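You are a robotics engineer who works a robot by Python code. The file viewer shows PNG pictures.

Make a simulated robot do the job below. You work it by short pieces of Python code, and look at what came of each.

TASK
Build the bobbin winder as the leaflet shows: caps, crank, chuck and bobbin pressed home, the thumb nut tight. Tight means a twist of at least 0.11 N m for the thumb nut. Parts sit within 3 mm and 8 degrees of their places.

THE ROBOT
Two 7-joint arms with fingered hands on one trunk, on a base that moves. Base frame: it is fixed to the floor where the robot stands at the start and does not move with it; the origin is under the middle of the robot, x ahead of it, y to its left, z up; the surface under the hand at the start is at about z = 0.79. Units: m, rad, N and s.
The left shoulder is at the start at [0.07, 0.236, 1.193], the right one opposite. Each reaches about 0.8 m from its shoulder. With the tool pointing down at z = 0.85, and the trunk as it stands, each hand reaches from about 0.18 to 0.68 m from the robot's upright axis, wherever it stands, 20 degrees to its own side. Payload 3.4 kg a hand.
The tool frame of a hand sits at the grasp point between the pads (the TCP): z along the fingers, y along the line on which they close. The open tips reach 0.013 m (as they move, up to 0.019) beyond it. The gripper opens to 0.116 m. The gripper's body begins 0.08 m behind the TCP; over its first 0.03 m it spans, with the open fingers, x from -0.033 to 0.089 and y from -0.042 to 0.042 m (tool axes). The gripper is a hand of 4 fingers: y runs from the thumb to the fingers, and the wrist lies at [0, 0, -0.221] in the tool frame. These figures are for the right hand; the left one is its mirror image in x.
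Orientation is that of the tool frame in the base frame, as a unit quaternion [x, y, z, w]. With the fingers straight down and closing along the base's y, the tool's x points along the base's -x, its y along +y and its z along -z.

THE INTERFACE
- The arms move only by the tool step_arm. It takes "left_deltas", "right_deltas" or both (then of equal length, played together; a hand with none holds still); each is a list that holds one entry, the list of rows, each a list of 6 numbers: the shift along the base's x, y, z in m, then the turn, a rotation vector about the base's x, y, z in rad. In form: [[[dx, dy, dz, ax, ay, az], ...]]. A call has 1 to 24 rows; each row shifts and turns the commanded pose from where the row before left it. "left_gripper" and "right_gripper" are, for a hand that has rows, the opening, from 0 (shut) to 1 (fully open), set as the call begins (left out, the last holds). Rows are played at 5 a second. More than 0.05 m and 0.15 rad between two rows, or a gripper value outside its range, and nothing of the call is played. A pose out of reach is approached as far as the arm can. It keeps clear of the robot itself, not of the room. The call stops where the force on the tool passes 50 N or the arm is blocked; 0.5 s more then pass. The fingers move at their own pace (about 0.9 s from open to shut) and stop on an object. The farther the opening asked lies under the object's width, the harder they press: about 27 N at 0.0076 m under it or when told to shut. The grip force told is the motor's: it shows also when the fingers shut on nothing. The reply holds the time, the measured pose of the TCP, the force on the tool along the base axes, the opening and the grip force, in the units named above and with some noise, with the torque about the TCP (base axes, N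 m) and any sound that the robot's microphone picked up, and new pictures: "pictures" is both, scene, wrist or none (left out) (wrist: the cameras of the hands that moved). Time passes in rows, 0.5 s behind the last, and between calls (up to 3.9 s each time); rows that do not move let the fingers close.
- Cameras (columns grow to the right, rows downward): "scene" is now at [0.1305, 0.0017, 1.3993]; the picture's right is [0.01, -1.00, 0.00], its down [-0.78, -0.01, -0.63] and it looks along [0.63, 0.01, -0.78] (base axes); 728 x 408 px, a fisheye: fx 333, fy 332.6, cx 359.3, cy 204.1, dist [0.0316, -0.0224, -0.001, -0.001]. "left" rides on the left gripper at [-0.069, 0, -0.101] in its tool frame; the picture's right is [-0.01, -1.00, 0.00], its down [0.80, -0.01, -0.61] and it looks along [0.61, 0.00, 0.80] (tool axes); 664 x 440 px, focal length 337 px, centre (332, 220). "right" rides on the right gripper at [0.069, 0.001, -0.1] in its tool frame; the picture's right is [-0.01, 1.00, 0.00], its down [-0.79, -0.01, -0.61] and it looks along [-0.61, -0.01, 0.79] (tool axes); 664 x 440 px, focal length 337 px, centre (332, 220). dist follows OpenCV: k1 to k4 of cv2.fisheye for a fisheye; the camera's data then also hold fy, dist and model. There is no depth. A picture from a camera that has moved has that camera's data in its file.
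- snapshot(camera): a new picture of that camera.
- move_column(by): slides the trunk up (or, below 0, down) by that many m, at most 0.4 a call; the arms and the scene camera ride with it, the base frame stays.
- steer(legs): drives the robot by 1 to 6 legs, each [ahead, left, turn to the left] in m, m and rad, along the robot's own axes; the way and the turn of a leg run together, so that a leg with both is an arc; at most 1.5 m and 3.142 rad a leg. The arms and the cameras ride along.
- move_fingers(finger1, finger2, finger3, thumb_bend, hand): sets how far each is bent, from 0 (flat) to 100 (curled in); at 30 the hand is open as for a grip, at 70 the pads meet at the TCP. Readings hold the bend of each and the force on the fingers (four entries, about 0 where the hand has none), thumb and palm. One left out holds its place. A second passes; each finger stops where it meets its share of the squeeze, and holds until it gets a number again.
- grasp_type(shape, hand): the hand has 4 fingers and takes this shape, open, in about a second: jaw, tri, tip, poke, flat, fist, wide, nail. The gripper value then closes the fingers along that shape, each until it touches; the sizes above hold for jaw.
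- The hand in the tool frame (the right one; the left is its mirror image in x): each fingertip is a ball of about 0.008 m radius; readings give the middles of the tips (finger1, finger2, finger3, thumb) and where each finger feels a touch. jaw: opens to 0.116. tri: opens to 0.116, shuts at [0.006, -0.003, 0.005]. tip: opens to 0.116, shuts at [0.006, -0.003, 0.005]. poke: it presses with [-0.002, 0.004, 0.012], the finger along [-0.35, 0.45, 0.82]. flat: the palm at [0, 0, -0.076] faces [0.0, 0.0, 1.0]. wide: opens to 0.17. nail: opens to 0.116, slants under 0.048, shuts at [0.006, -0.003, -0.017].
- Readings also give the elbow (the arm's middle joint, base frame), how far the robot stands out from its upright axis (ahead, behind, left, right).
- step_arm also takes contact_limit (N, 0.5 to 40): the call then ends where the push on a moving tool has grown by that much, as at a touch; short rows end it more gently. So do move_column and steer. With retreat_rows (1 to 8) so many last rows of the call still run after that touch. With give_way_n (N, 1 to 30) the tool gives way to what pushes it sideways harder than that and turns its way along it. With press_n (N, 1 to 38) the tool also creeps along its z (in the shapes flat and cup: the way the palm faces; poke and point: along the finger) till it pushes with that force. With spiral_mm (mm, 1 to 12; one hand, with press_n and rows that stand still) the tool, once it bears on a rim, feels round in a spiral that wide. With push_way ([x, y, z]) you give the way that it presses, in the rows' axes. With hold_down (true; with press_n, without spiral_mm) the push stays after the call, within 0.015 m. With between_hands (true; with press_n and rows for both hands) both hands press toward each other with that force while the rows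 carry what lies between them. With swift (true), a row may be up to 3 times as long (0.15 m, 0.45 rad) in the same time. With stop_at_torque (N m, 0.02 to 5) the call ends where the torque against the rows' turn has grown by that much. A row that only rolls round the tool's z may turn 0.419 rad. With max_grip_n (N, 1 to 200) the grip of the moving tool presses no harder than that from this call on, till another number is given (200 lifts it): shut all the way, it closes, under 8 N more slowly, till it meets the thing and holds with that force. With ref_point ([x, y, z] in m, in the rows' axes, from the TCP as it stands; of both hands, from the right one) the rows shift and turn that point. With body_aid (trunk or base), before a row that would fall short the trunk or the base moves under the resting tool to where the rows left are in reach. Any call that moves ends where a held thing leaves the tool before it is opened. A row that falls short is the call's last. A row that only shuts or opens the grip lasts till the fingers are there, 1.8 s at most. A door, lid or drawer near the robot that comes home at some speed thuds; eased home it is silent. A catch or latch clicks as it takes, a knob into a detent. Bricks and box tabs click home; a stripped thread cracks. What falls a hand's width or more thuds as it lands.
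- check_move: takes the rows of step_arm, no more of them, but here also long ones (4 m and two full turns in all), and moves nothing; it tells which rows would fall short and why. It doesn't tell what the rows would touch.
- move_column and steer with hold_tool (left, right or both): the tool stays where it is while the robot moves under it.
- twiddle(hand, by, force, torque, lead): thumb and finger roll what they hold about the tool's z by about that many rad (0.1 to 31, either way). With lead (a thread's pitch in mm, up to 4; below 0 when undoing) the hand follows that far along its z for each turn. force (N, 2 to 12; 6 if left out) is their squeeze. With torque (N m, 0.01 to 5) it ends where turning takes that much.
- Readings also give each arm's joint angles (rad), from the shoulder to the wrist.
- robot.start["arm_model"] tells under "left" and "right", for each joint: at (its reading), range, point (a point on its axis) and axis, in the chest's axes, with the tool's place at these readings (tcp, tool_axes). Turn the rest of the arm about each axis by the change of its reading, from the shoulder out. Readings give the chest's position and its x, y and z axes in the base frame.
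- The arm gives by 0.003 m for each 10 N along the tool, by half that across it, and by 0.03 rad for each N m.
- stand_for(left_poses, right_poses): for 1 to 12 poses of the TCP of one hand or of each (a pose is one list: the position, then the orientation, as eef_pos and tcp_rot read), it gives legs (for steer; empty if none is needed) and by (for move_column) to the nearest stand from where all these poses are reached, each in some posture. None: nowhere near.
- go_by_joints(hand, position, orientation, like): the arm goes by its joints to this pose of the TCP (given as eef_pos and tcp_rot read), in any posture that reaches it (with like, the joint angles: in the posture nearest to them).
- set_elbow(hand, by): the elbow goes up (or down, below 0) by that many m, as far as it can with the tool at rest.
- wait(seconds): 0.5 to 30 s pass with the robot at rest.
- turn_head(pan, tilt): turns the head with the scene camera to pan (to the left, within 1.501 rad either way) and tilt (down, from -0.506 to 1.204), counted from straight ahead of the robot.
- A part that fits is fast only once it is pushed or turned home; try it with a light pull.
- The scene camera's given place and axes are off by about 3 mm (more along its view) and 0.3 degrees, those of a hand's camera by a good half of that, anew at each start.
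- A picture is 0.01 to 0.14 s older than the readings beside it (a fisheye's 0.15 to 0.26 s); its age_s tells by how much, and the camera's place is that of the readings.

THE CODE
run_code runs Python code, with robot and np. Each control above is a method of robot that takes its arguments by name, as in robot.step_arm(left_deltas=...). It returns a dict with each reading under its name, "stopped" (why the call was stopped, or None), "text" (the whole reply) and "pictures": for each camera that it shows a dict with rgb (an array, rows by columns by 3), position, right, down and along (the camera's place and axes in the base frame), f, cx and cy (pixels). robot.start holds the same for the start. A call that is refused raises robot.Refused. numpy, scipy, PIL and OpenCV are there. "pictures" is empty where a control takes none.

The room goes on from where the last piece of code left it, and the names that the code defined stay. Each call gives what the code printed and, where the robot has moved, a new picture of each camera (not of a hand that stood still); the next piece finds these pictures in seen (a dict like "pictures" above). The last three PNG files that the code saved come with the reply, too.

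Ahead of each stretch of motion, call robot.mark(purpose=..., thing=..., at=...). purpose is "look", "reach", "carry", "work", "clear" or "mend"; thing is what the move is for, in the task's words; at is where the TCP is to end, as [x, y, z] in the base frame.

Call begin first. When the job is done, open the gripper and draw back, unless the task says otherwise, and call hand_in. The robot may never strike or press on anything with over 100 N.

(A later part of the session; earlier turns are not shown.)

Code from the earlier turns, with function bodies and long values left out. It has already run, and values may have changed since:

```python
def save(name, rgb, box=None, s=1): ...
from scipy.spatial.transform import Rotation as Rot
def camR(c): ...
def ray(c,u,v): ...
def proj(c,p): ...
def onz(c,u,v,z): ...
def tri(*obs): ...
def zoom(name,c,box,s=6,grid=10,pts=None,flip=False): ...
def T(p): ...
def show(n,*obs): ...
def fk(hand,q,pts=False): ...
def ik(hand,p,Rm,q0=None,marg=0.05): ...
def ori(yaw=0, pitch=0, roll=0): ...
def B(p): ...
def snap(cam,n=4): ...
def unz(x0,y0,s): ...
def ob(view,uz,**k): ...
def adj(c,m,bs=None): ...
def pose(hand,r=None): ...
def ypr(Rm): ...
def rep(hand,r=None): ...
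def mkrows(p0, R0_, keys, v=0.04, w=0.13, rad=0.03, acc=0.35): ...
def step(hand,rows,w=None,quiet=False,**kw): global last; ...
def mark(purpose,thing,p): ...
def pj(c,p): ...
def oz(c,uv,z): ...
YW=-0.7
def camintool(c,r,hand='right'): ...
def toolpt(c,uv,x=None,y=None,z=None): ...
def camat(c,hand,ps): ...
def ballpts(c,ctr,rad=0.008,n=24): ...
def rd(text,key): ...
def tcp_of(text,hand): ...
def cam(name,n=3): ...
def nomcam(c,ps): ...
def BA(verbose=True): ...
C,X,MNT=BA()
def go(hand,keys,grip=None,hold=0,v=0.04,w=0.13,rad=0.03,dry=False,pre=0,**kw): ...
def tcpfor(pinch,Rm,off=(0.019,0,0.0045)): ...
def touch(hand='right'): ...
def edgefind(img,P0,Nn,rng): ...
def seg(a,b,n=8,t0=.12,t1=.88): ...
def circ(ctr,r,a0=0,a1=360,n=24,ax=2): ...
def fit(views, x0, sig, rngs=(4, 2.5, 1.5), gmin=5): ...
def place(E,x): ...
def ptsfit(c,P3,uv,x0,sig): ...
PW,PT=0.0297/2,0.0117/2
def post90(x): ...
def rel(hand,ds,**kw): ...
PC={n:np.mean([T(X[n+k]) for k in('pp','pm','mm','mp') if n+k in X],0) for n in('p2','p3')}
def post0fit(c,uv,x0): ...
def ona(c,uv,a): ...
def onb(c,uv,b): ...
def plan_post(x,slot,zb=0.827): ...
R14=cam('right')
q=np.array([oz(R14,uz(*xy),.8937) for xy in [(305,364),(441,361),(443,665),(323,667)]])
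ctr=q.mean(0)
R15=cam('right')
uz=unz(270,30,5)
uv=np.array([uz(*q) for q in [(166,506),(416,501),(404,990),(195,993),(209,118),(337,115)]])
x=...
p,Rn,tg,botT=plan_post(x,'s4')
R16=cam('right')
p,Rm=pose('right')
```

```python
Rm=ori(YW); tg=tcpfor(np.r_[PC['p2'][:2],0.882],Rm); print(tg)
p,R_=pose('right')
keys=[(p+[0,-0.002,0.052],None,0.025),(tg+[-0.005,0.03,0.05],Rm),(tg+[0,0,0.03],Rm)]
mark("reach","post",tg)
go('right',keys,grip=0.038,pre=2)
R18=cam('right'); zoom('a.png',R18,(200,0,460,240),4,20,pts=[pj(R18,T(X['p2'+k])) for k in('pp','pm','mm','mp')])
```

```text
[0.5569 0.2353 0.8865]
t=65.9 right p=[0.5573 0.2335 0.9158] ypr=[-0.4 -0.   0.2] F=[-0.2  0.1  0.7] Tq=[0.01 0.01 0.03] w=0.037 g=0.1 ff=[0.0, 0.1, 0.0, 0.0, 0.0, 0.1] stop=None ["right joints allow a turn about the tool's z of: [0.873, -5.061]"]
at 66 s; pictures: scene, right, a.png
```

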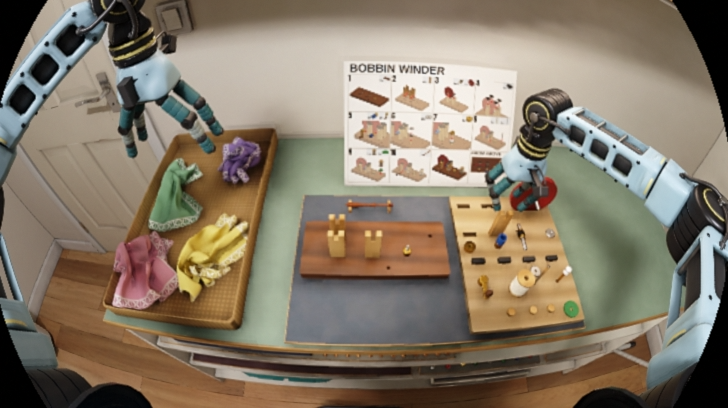

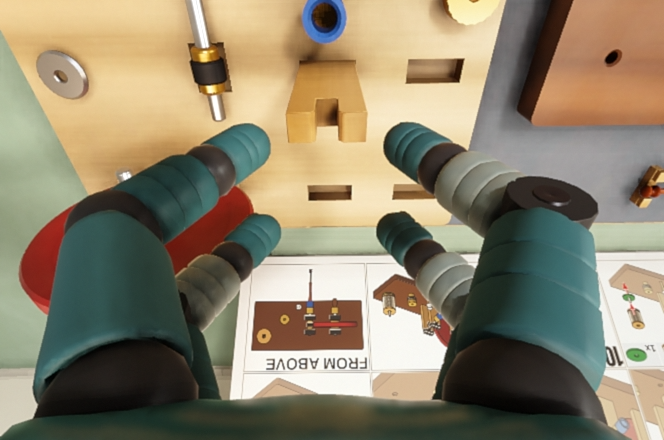

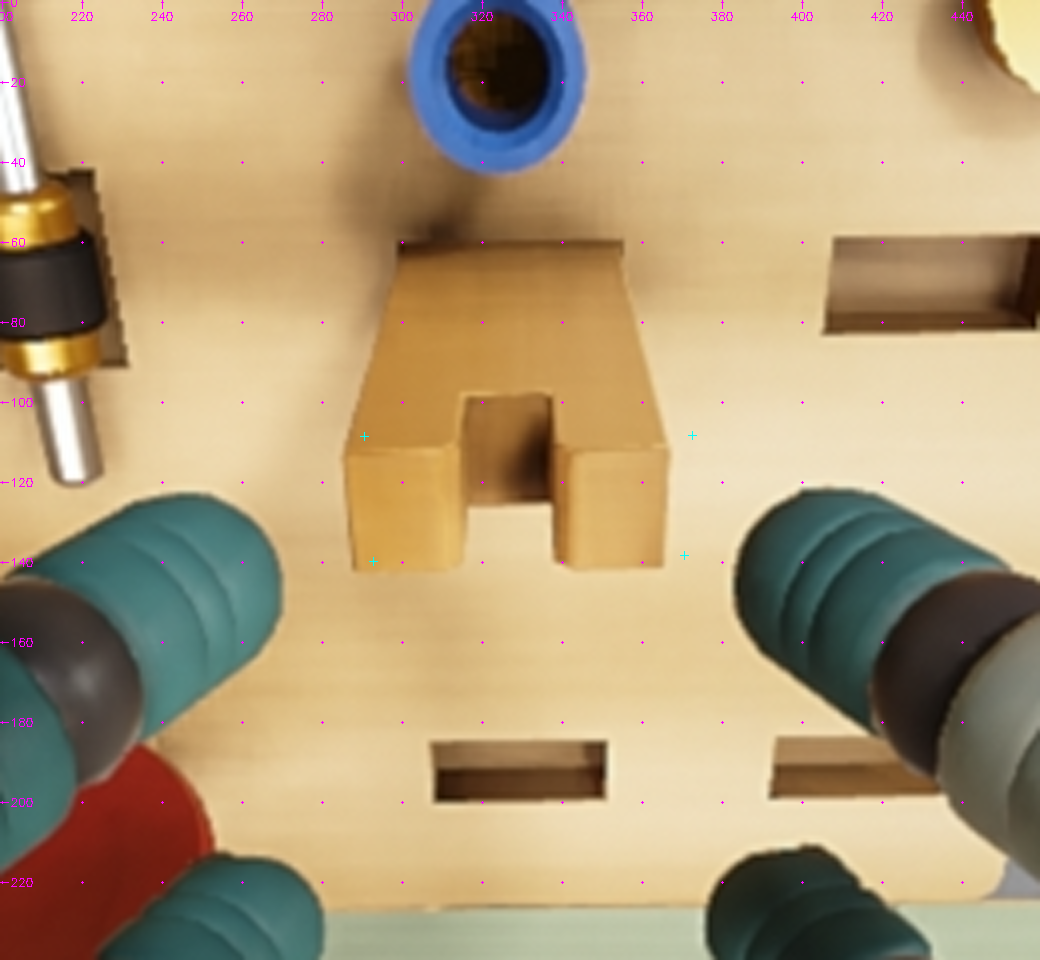

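```python
uz=unz(200,0,4)
q=np.array([oz(R18,uz(*xy),.8937) for xy in [(344,450),(668,447),(664,567),(354,571)]]); print(q)
print('pocket',oz(R18,uz(397,242),.815),oz(R18,uz(625,239),.815))
ctr=q.mean(0); Rm=ori(YW); tg=tcpfor(np.r_[ctr[:2],0.882],Rm)
go('right',[(tg+[0,0,.018],Rm),(tg,Rm)],v=0.02)
step('right',np.zeros((3,6)),0.0,max_grip_n=16); touch()
mark("carry","post",[0.544,0.511,0.892])
p,R_=pose('right')
go('right',[(p+[0,0,0.03],None)],v=0.015)
R19=cam('right'); zoom('a.png',R19,(230,20,430,220),5,10)
```

```text
[[0.5332 0.2189 0.8937]
 [0.5336 0.2484 0.8937]
 [0.5452 0.2485 0.8937]
 [0.545  0.2186 0.8937]]
pocket [0.5323 0.218  0.815 ] [0.5326 0.2493 0.815 ]
t=67.2 right p=[0.558  0.2358 0.8858] ypr=[-0.5 -0.2 -0.3] F=[ 0.2 -0.1  0.1] Tq=[ 0.02 -0.02  0.  ] w=0.037 g=0.1 ff=[0.0, 0.1, 0.0, 0.1, 0.0, 0.0] stop=None ["right joints allow a turn about the tool's z of: [0.873, -5.061]"]
t=68.6 right p=[0.5581 0.2358 0.8861] ypr=[-0.5 -0.1 -0.1] F=[0.3 0.5 0.6] Tq=[ 0.01  0.   -0.01] w=0.0188 g=0.0 ff=[0.3, 0.0, 0.0, 0.0, 0.4, 0.0] stop=None ["right joints allow a turn about the tool's z of: [0.873, -5.061]"]
[[0.0193, 0.0239, 0.0053], [-0.0201, 0.0098, 0.0055], [-0.0191, -0.0113, 0.0042], [0.0194, -0.0208, 0.0045]] ['right_touch: [-, -, -, [0.0189, -0.0129, 0.0047]]']
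t=70.1 right p=[0.5581 0.2352 0.918 ] ypr=[-0.5 -0.1 -0.1] F=[ 0.1 -0.3 -0.2] Tq=[-0.01  0.02 -0.01] w=0.0172 g=15.5 ff=[14.8, 0.0, 0.0, 0.1, 14.7, 0.0] stop=None ["right joints allow a turn about the tool's z of: [0.873, -5.061]"]
at 70 s; pictures: scene, right, a.png
```

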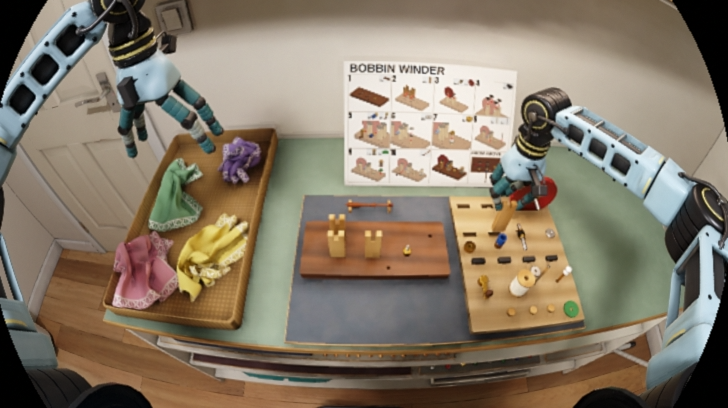

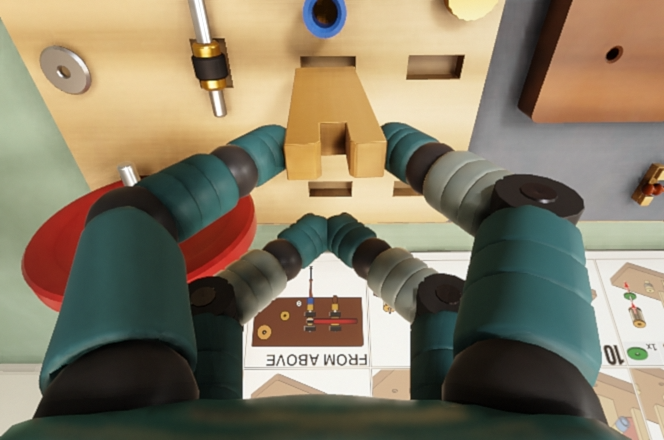

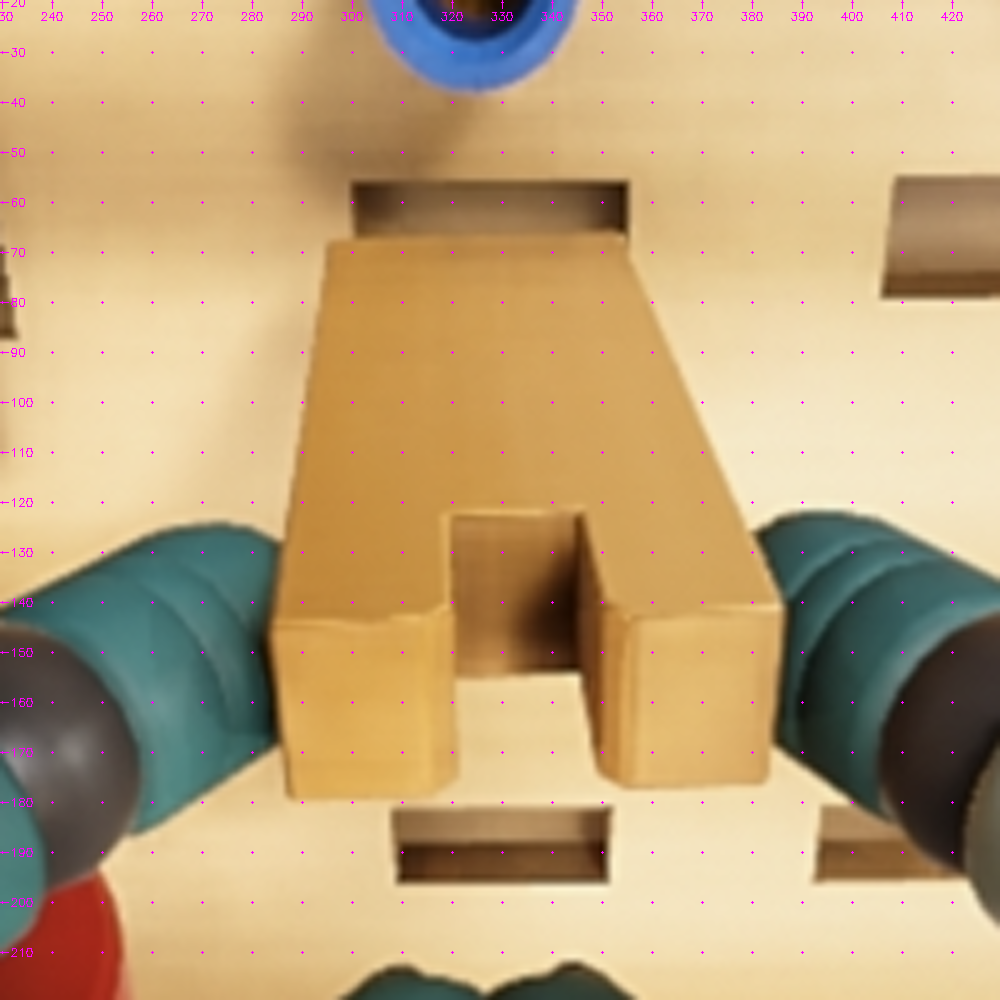

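```python
uz=unz(230,20,5)
uv=np.array([uz(*q) for q in [(272,620),(783,606),(768,783),(290,799),(330,241),(625,233)]])
x=post0fit(R19,uv,[.539,.237,.925,0,0,0,.0918]); print(x,ptsfit.res)
p,Rn,tg,botT=plan_post(x,'s3')
go('right',[(p+[0.002,0.05,0.018],None),(tg+[0.008,-0.035,0.03],Rn),(tg,Rn,0.02)])
R20=cam('right'); zoom('a.png',R20,(260,20,400,190),6,10)
```

```text
[ 0.5383  0.2383  0.9263 -0.0492 -0.005  -0.0118  0.0915] [-0.1  0.3  0.1 -0.  -0.1 -0.1 -0.  -0.1  0.2 -0.1 -0.1  0.1]
[0.5387 0.2338 0.8348] [ 0.0192 -0.0014  0.0832] [-0.5688 -0.3616  2.6846] [0.545  0.5084 0.91  ]
t=73.4 right p=[0.5453 0.5071 0.909 ] ypr=[-0.9 -0.1  2.5] F=[-0.7 -1.2 -0.6] Tq=[-0.05 -0.04  0.01] w=0.0162 g=16.0 ff=[14.2, 0.0, 0.1, 0.1, 14.2, 0.0] stop=None ["right joints allow a turn about the tool's z of: [0.349, -5.585]"]
at 73 s; pictures: scene, right, a.png
```

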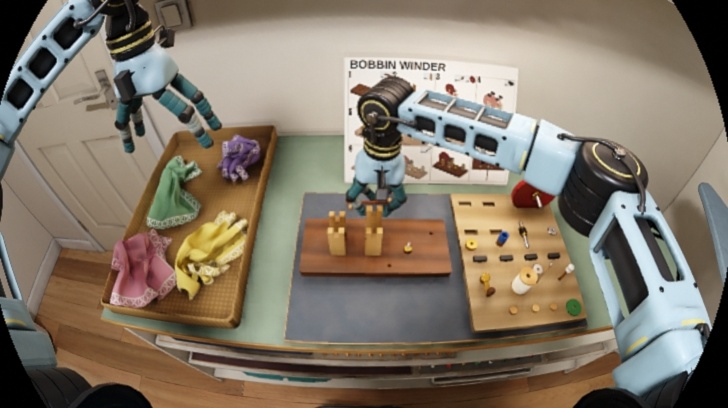

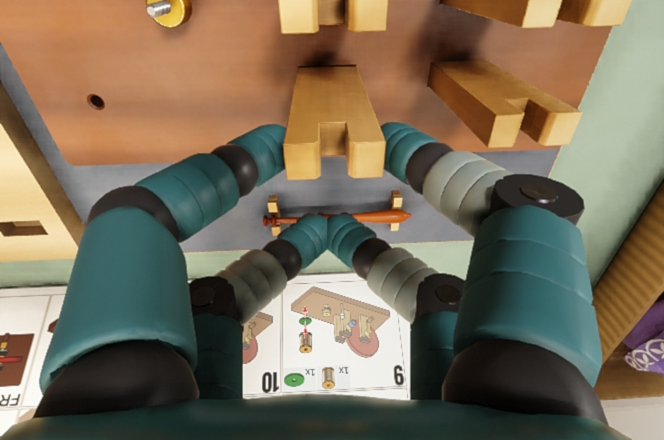

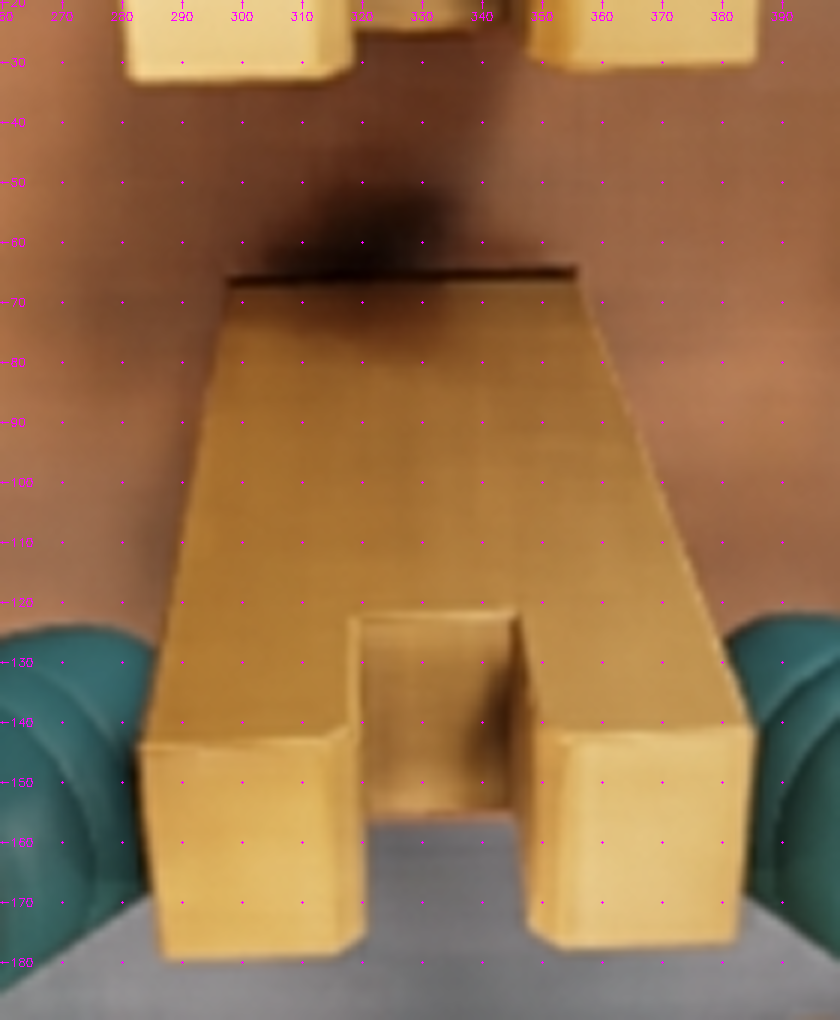

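```python
p,Rm=pose('right'); mark("work","post",p+[0.0004,0,-0.018])
rel('right',[[0.0004,0.0,-0.002]]+[[0,0,-0.003]]*8,contact_limit=6)
R21=cam('right')
p,Rm=pose('right'); print('bottom',p+Rm@botT)
zoom('a.png',R18,(160,0,260,140),8,10)
zoom('b.png',R19,(0,100,280,330),4,20)
zoom('c.png',np.ascontiguousarray(np.rot90(R15['rgb'],1)),(10,490,180,660),6,0)
```

```text
t=75.8 right p=[0.5453 0.5076 0.8896] ypr=[-0.7 -0.4  2.5] F=[ 0.3 -0.4  1.2] Tq=[-0.03  0.03  0.01] w=0.0163 g=16.1 ff=[15.3, 0.0, 0.0, 0.1, 15.4, 0.1] stop=stopped in row 9 (right hand): the force on the tool changed by as much as was asked; the commanded pose now lies on the row's line, as far along as the tool got ["right joints allow a turn about the tool's z of: [0.349, -5.585]", "stopped in row 9 (right hand): the force on the tool changed by as much as was asked; the commanded pose now lies on the row's line, as far along as the tool got"]
bottom [0.5255 0.5101 0.8066]
at 76 s; pictures: scene, right, a.png, b.png, c.png
```

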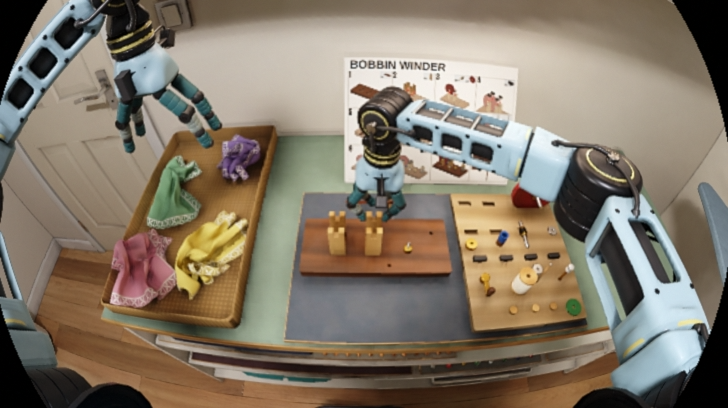

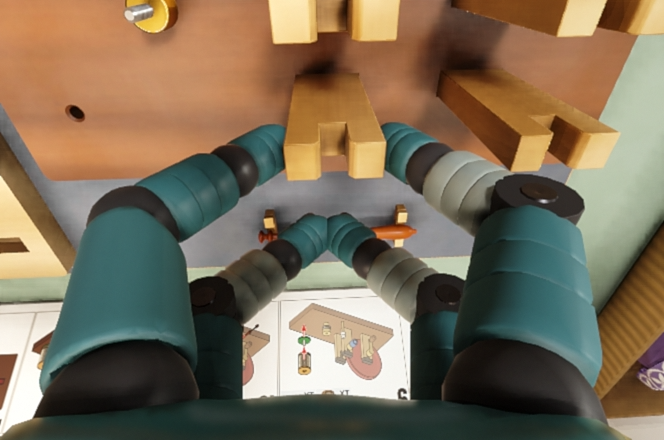

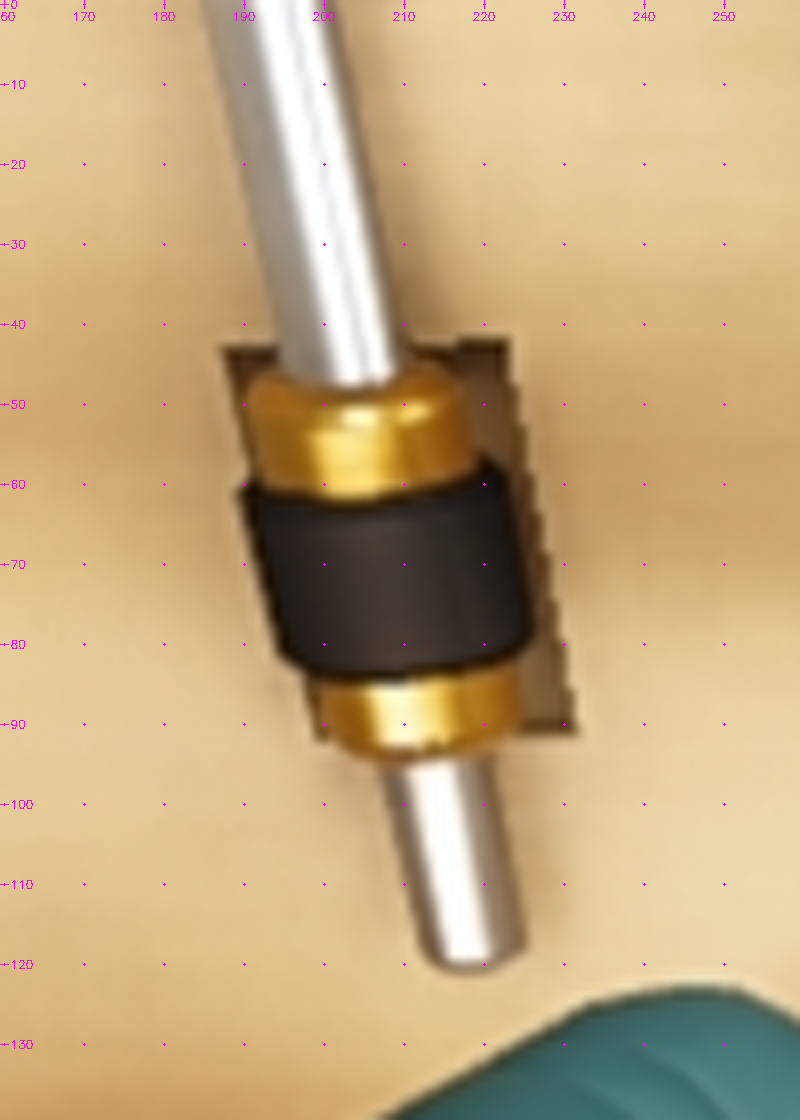

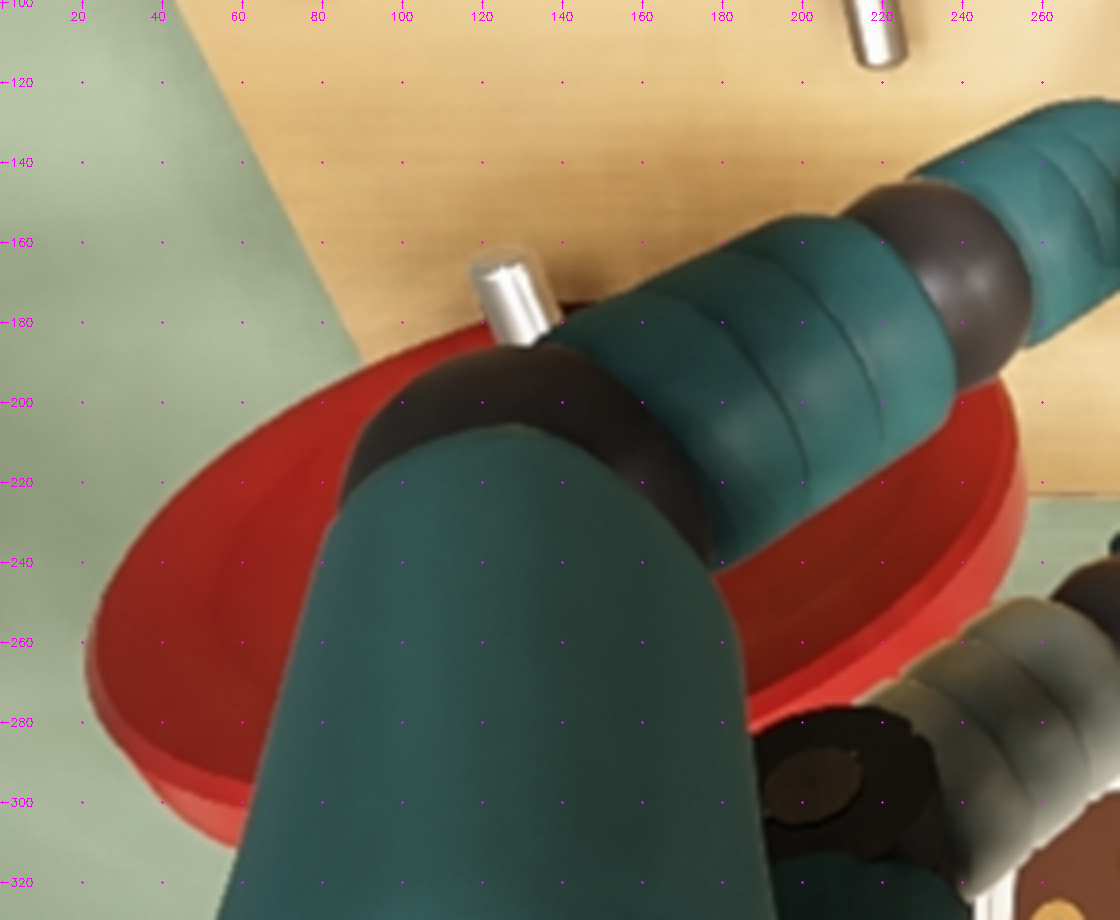

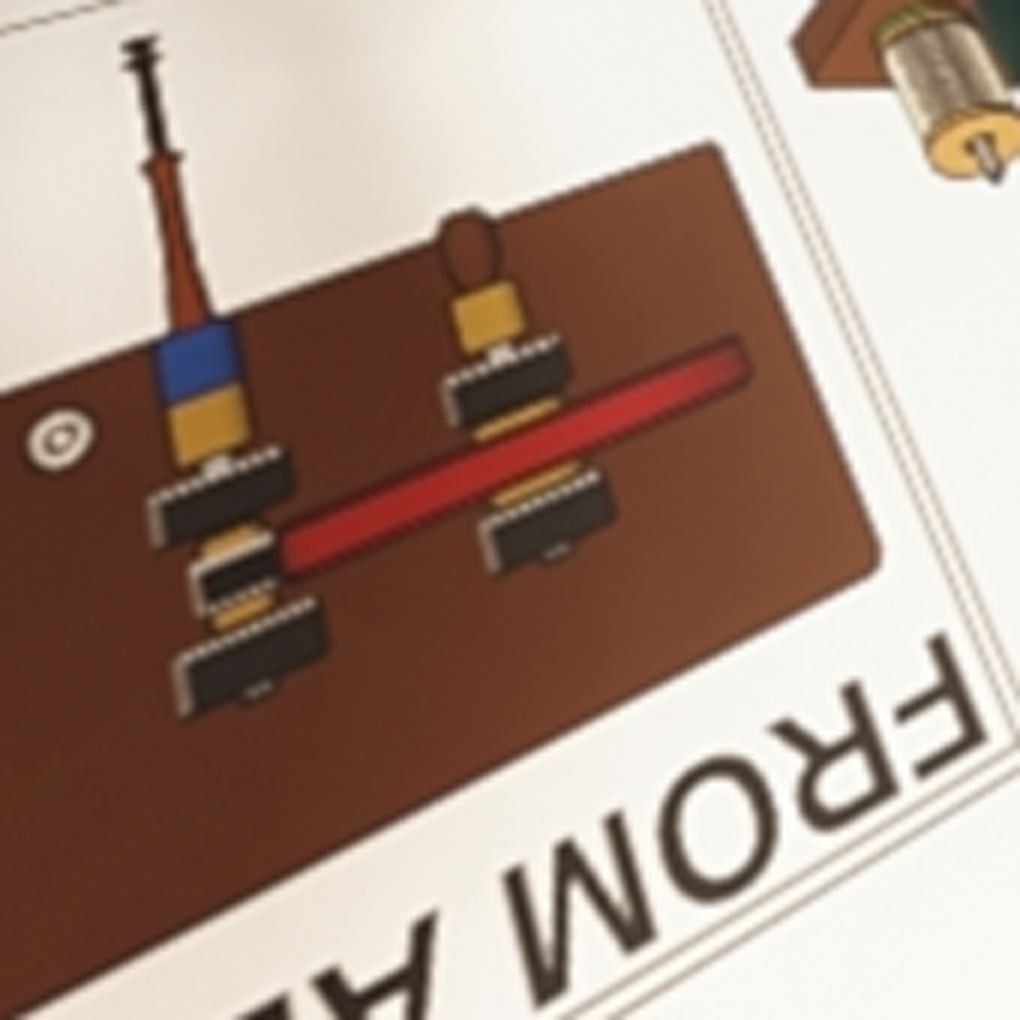

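```python
uz=unz(160,0,8)
for z in (0.8195,):
    for n,xy in dict(axL0=(205,10),axR0=(340,10),axL1=(277,350),axR1=(405,350),colFL=(245,385),colFR=(465,372),rolFL=(238,485),rolFR=(503,462),rolBL=(280,655),rolBR=(535,635),colBL=(330,738),colBR=(520,728),endL=(420,948),endR=(528,945)).items():
        print(n,oz(R18,uz(*xy),z))
for n,xy in dict(a=(220,346),b=(510,338),c=(578,735),d=(317,742)).items(): print('pocket',oz(R18,uz(*xy),.815))
def cyl(c,p,d,r,s0,s1,n=6,sides=(1,-1)):
    p=np.array(p,float);d=np.array(d,float);d=d/np.linalg.norm(d);o=T(c['position'])-p;o=o-d*(o@d);L=np.linalg.norm(o);o/=L;e=np.cross(d,o)
    return np.concatenate([seg(p+d*s0+off,p+d*s1+off,n,0,1) for off in [r*(o*r/L+sg*e*np.sqrt(1-r*r/L/L)) for sg in sides]])
R0c=C['R0'];R1c=C['R1']
def wheel(x,c,rear=(0,180),front=(0,180)):
    d=np.array([np.cos(x[3]),np.sin(x[3]),0]); Rz=Rot.from_rotvec([0,x[6],x[3]]).as_matrix()
    return np.concatenate([circ([-x[5],0,0],x[4],*front,n=24,ax=0),circ([x[5],0,0],x[4],*rear,n=24,ax=0)])@Rz.T+x[:3]
xw=np.array([.611,.131,.864,-.012,.06,.006,0])
zoom('a.png',R0c,(270,70,420,180),7,0,pts=pj(R0c,wheel(xw,R0c,(0,360),(0,360))[:,0]))
zoom('b.png',R1c,(0,50,150,160),7,0,pts=pj(R1c,wheel(xw,R1c,(0,360),(0,360))[:,0]))
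zoom('c.png',R19,(0,140,280,330),4,0,pts=pj(R19,wheel(xw,R19,(0,360),(0,360))[:,0]))
```

```text
axL0 [0.5035 0.1652 0.8195]
axR0 [0.5037 0.1734 0.8195]
axL1 [0.5221 0.1646 0.8195]
axR1 [0.5223 0.1729 0.8195]
colFL [0.5241 0.162  0.8195]
colFR [0.5237 0.1765 0.8195]
rolFL [0.5301 0.1598 0.8195]
rolFR [0.5291 0.1778 0.8195]
rolBL [0.541  0.1597 0.8195]
rolBR [0.5401 0.1777 0.8195]
colBL [0.5467 0.1618 0.8195]
colBR [0.5463 0.1753 0.8195]
endL [0.5619 0.1645 0.8195]
endR [0.5619 0.1726 0.8195]
pocket [0.5225 0.1592 0.815 ]
pocket [0.5225 0.1786 0.815 ]
pocket [0.5482 0.178  0.815 ]
pocket [0.5483 0.159  0.815 ]
at 76 s; pictures: a.png, b.png, c.png
```

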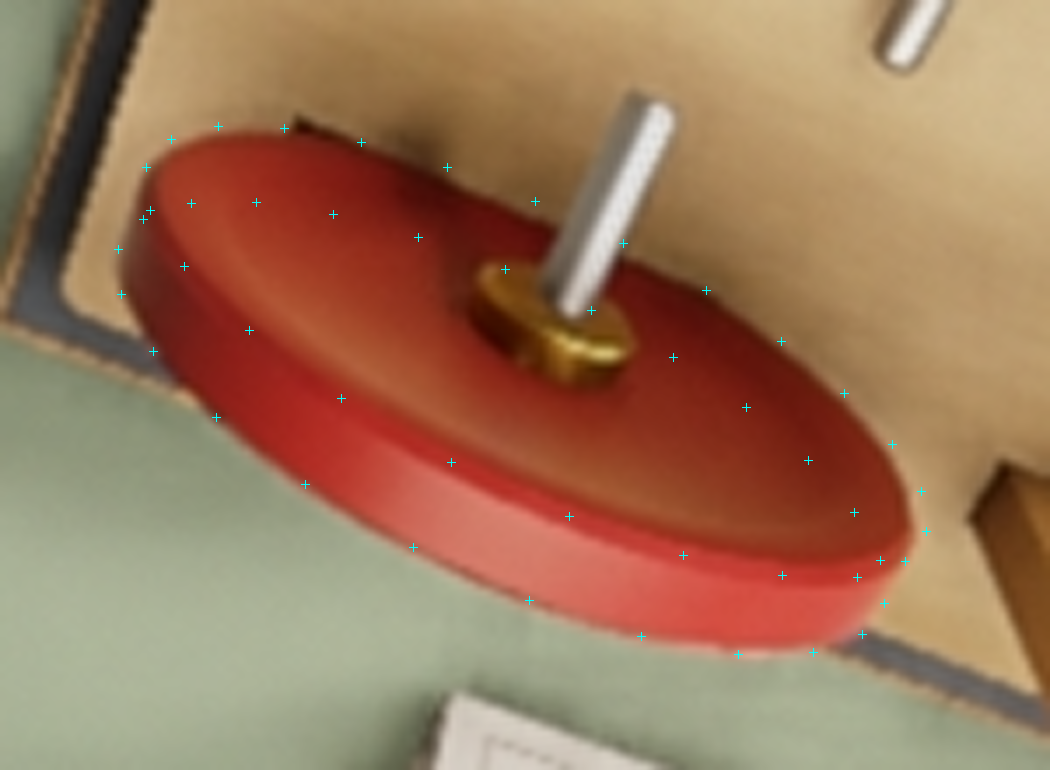

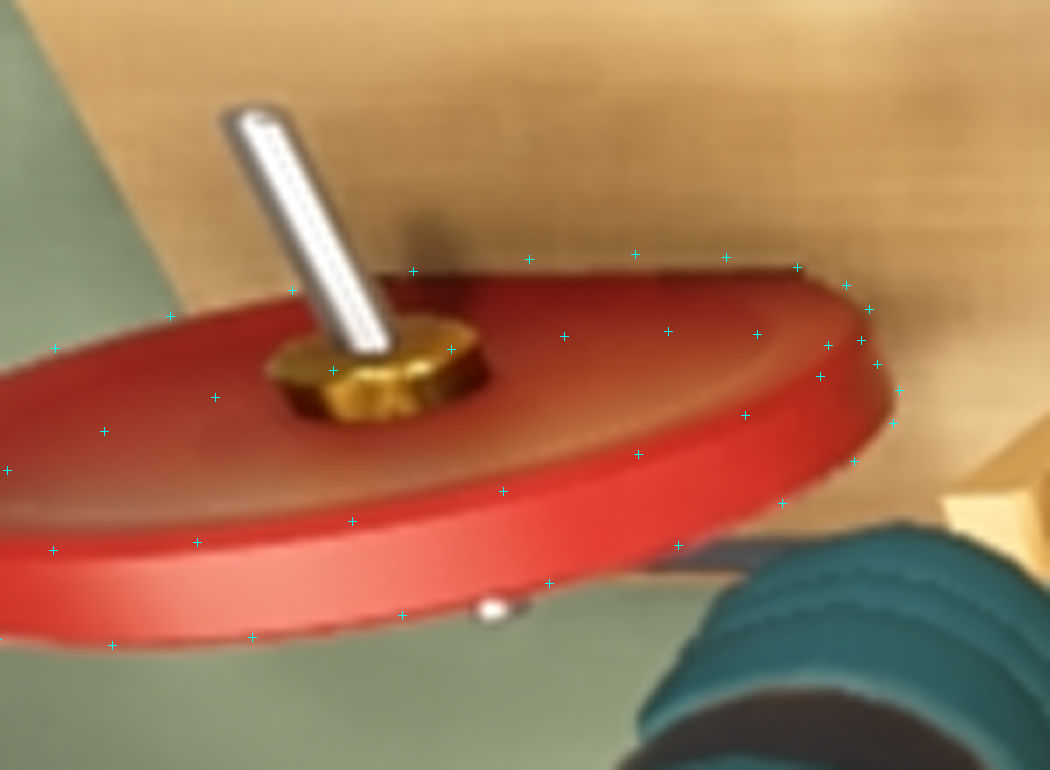

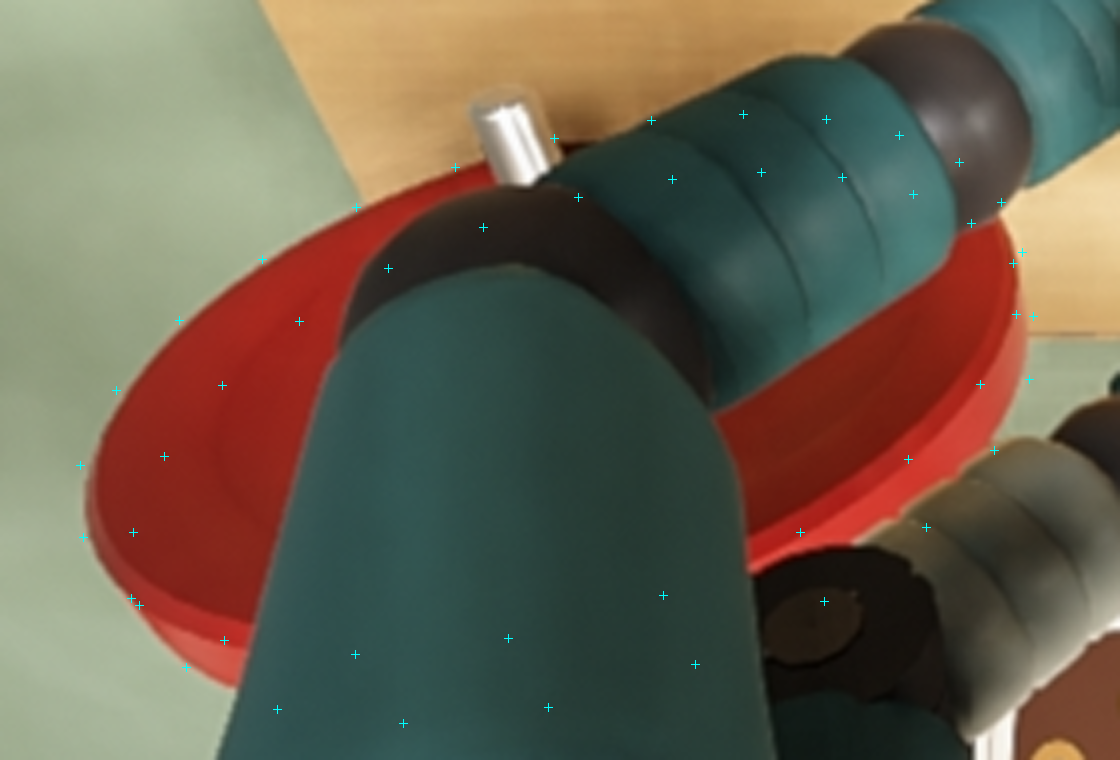

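```python
Rm=ori(YW); tg=np.array([0.5175,0.170,0.8275])
p,R_=pose('right')
keys=[(p+[0,-0.002,0.042],None,0.025),(tg+[0.002,0.07,0.075],Rm),(tg+[0,0,0.035],Rm,0.025)]
mark("reach","spindle",tg)
go('right',keys,grip=0.037,pre=2)
R22=cam('right'); zoom('a.png',R22,(230,40,430,270),4.5,10)
```

```text
t=80.7 right p=[0.5184 0.1686 0.8638] ypr=[-0.8  0.   0.4] F=[0.2 0.3 0.2] Tq=[-0.01  0.01 -0.01] w=0.0362 g=0.1 ff=[0.0, 0.0, 0.1, 0.1, 0.0, 0.1] stop=None ["right joints allow a turn about the tool's z of: [0.873, -4.887]"]
at 81 s; pictures: scene, right, a.png
```

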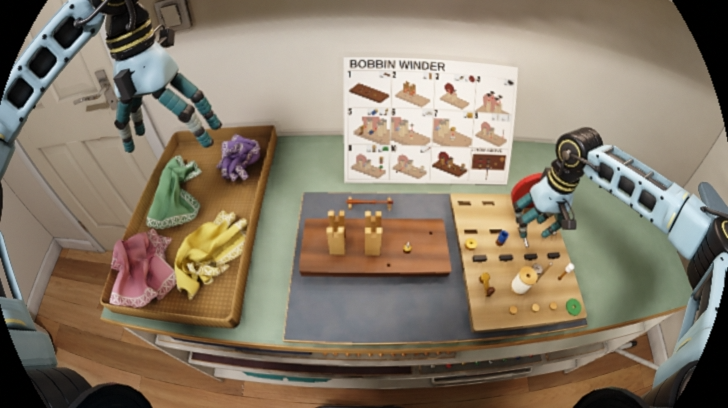

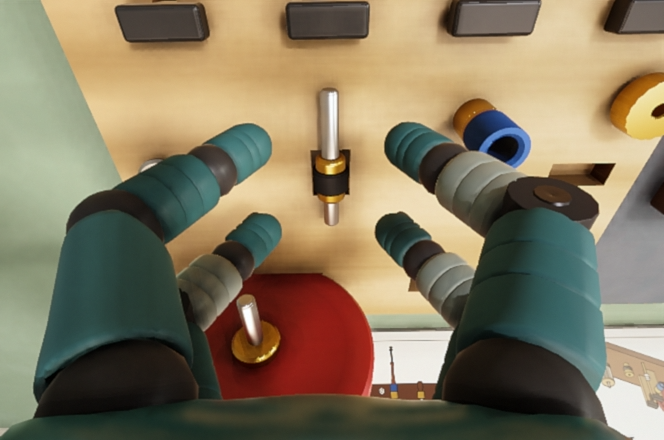

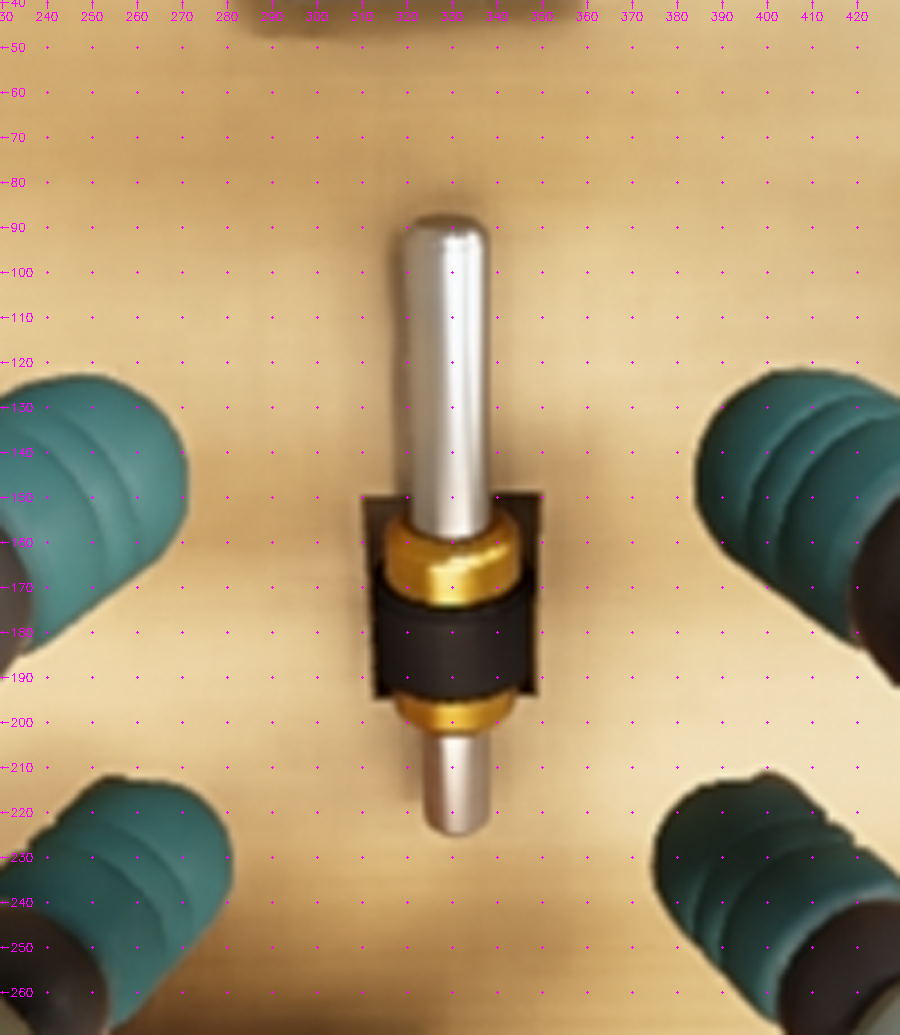

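```python
uz=unz(230,40,4.5)
for xy in [(361,496),(544,491),(538,694),(374,698)]: print('pocket',oz(R22,uz(*xy),.815))
for n,xy in dict(fL=(403,240),fR=(489,238),colL=(386,540),colR=(520,538),rolFL=(374,577),rolFR=(534,575),rolBL=(380,678),rolBR=(530,676),bL=(424,818),bR=(490,816)).items(): print(n,oz(R22,uz(*xy),.8195))
print(oz(R22,uz(446,214),.8165),oz(R22,uz(456,836),.8225))
print('chuck',oz(R22,(504,146),.848),'caps',[oz(R22,uv_,.823) for uv_ in [(160,22),(327,21),(497,19)]])
```

```text
pocket [0.5222 0.1599 0.815 ]
pocket [0.5222 0.1793 0.815 ]
pocket [0.5477 0.1788 0.815 ]
pocket [0.5477 0.1597 0.815 ]
fL [0.4945 0.1658 0.8195]
fR [0.4945 0.1738 0.8195]
colL [0.5251 0.1625 0.8195]
colR [0.5253 0.1766 0.8195]
rolFL [0.5294 0.161  0.8195]
rolFR [0.5297 0.1781 0.8195]
rolBL [0.5421 0.1609 0.8195]
rolBR [0.5424 0.1777 0.8195]
bL [0.562  0.165  0.8195]
bR [0.562  0.1729 0.8195]
[0.4931 0.1699 0.8165] [0.5625 0.1688 0.8225]
chuck [0.507  0.2343 0.848 ] caps [array([0.4669, 0.11  , 0.823 ]), array([0.4682, 0.17  , 0.823 ]), array([0.4692, 0.2314, 0.823 ])]
at 81 s; pictures: none, as the robot has not moved
```

```python
Rm=ori(YW); tg=np.array([0.5183,0.1696,0.8272])
go('right',[(tg+[0,0,.024],Rm),(tg,Rm,0.006)],v=0.02,grip=0.027,contact_limit=3); touch()
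R23=cam('right'); zoom('a.png',R23,(230,90,430,300),4.5,10)
```

```text
t=82.9 right p=[0.5174 0.1705 0.8289] ypr=[-0.7 -0.1 -0.1] F=[ 0.7 -0.  -0.4] Tq=[-0.    0.01  0.02] w=0.0275 g=0.0 ff=[0.0, 0.1, 0.0, 0.1, 0.0, 0.0] stop=stopped in row 6 (right hand): the force on the tool changed by as much as was asked; the commanded pose now lies on the row's line, as far along as the tool got ["right joints allow a turn about the tool's z of: [0.873, -4.887]", "stopped in row 6 (right hand): the force on the tool changed by as much as was asked; the commanded pose now lies on the row's line, as far along as the tool got"]
[[0.0188, 0.0216, 0.0053], [-0.0185, 0.0208, 0.0054], [-0.0188, -0.0218, 0.0044], [0.0186, -0.0213, 0.0039]] []
at 83 s; pictures: scene, right, a.png
```

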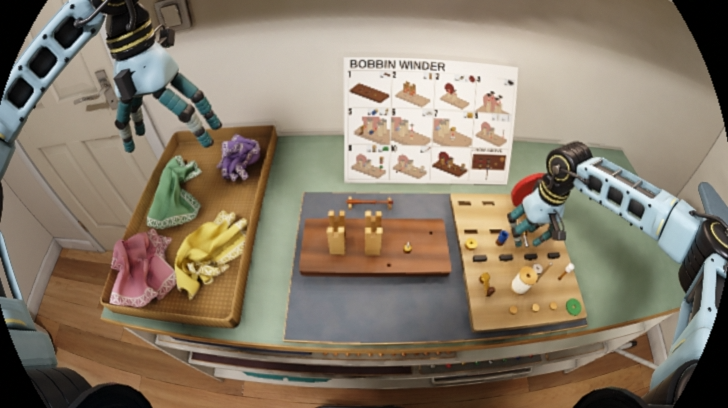

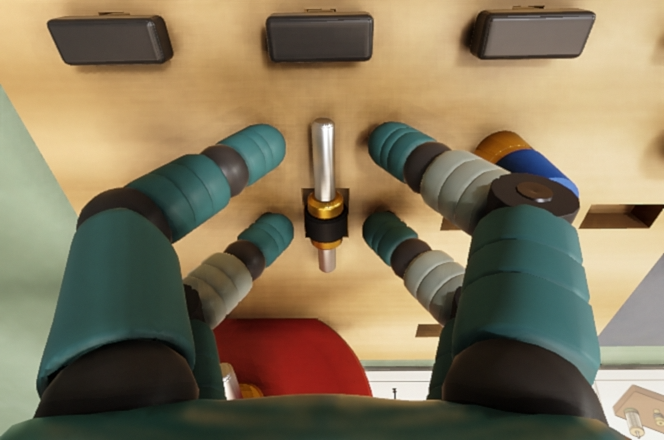

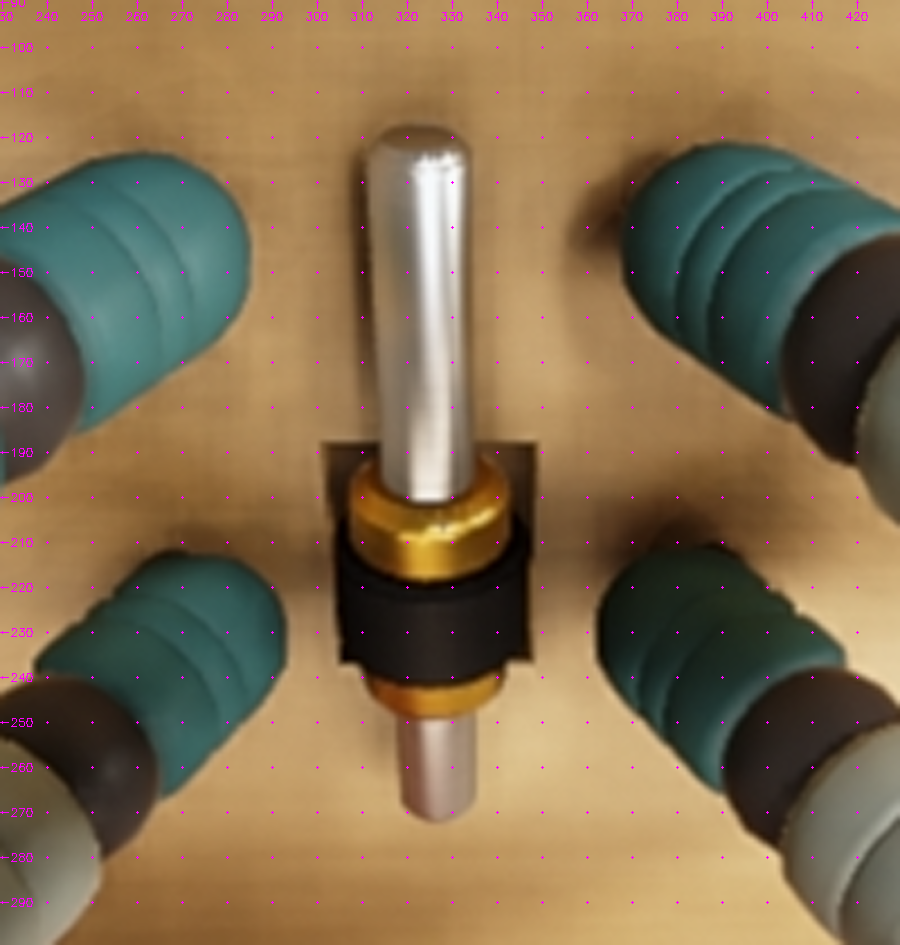

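```python
rel('right',[[0.0003,-0.001,-0.0005]]+[[0,0,0]]*5,w=0.0,max_grip_n=16); touch()
R24=cam('right'); zoom('a.png',R24,(230,90,430,300),4.5,10)
```

```text
t=84.5 right p=[0.518  0.1703 0.829 ] ypr=[-0.7 -0.1 -0.1] F=[0.  0.  2.6] Tq=[0.01 0.05 0.  ] w=0.0062 g=4.8 ff=[3.8, 4.2, 4.3, 0.0, 3.4, 0.0] stop=None ["right joints allow a turn about the tool's z of: [0.873, -4.887]"]
[[0.0188, 0.0086, 0.0041], [-0.0186, 0.0143, 0.0041], [-0.019, -0.0131, 0.0043], [0.0198, -0.0079, 0.0039]] ['right_touch: [[0.0187, 0.003, 0.0085], [-0.0191, 0.0077, 0.0075], [-0.0188, -0.0078, 0.0071], [0.0187, -0.0032, 0.0084]]']
at 85 s; pictures: scene, right, a.png
```

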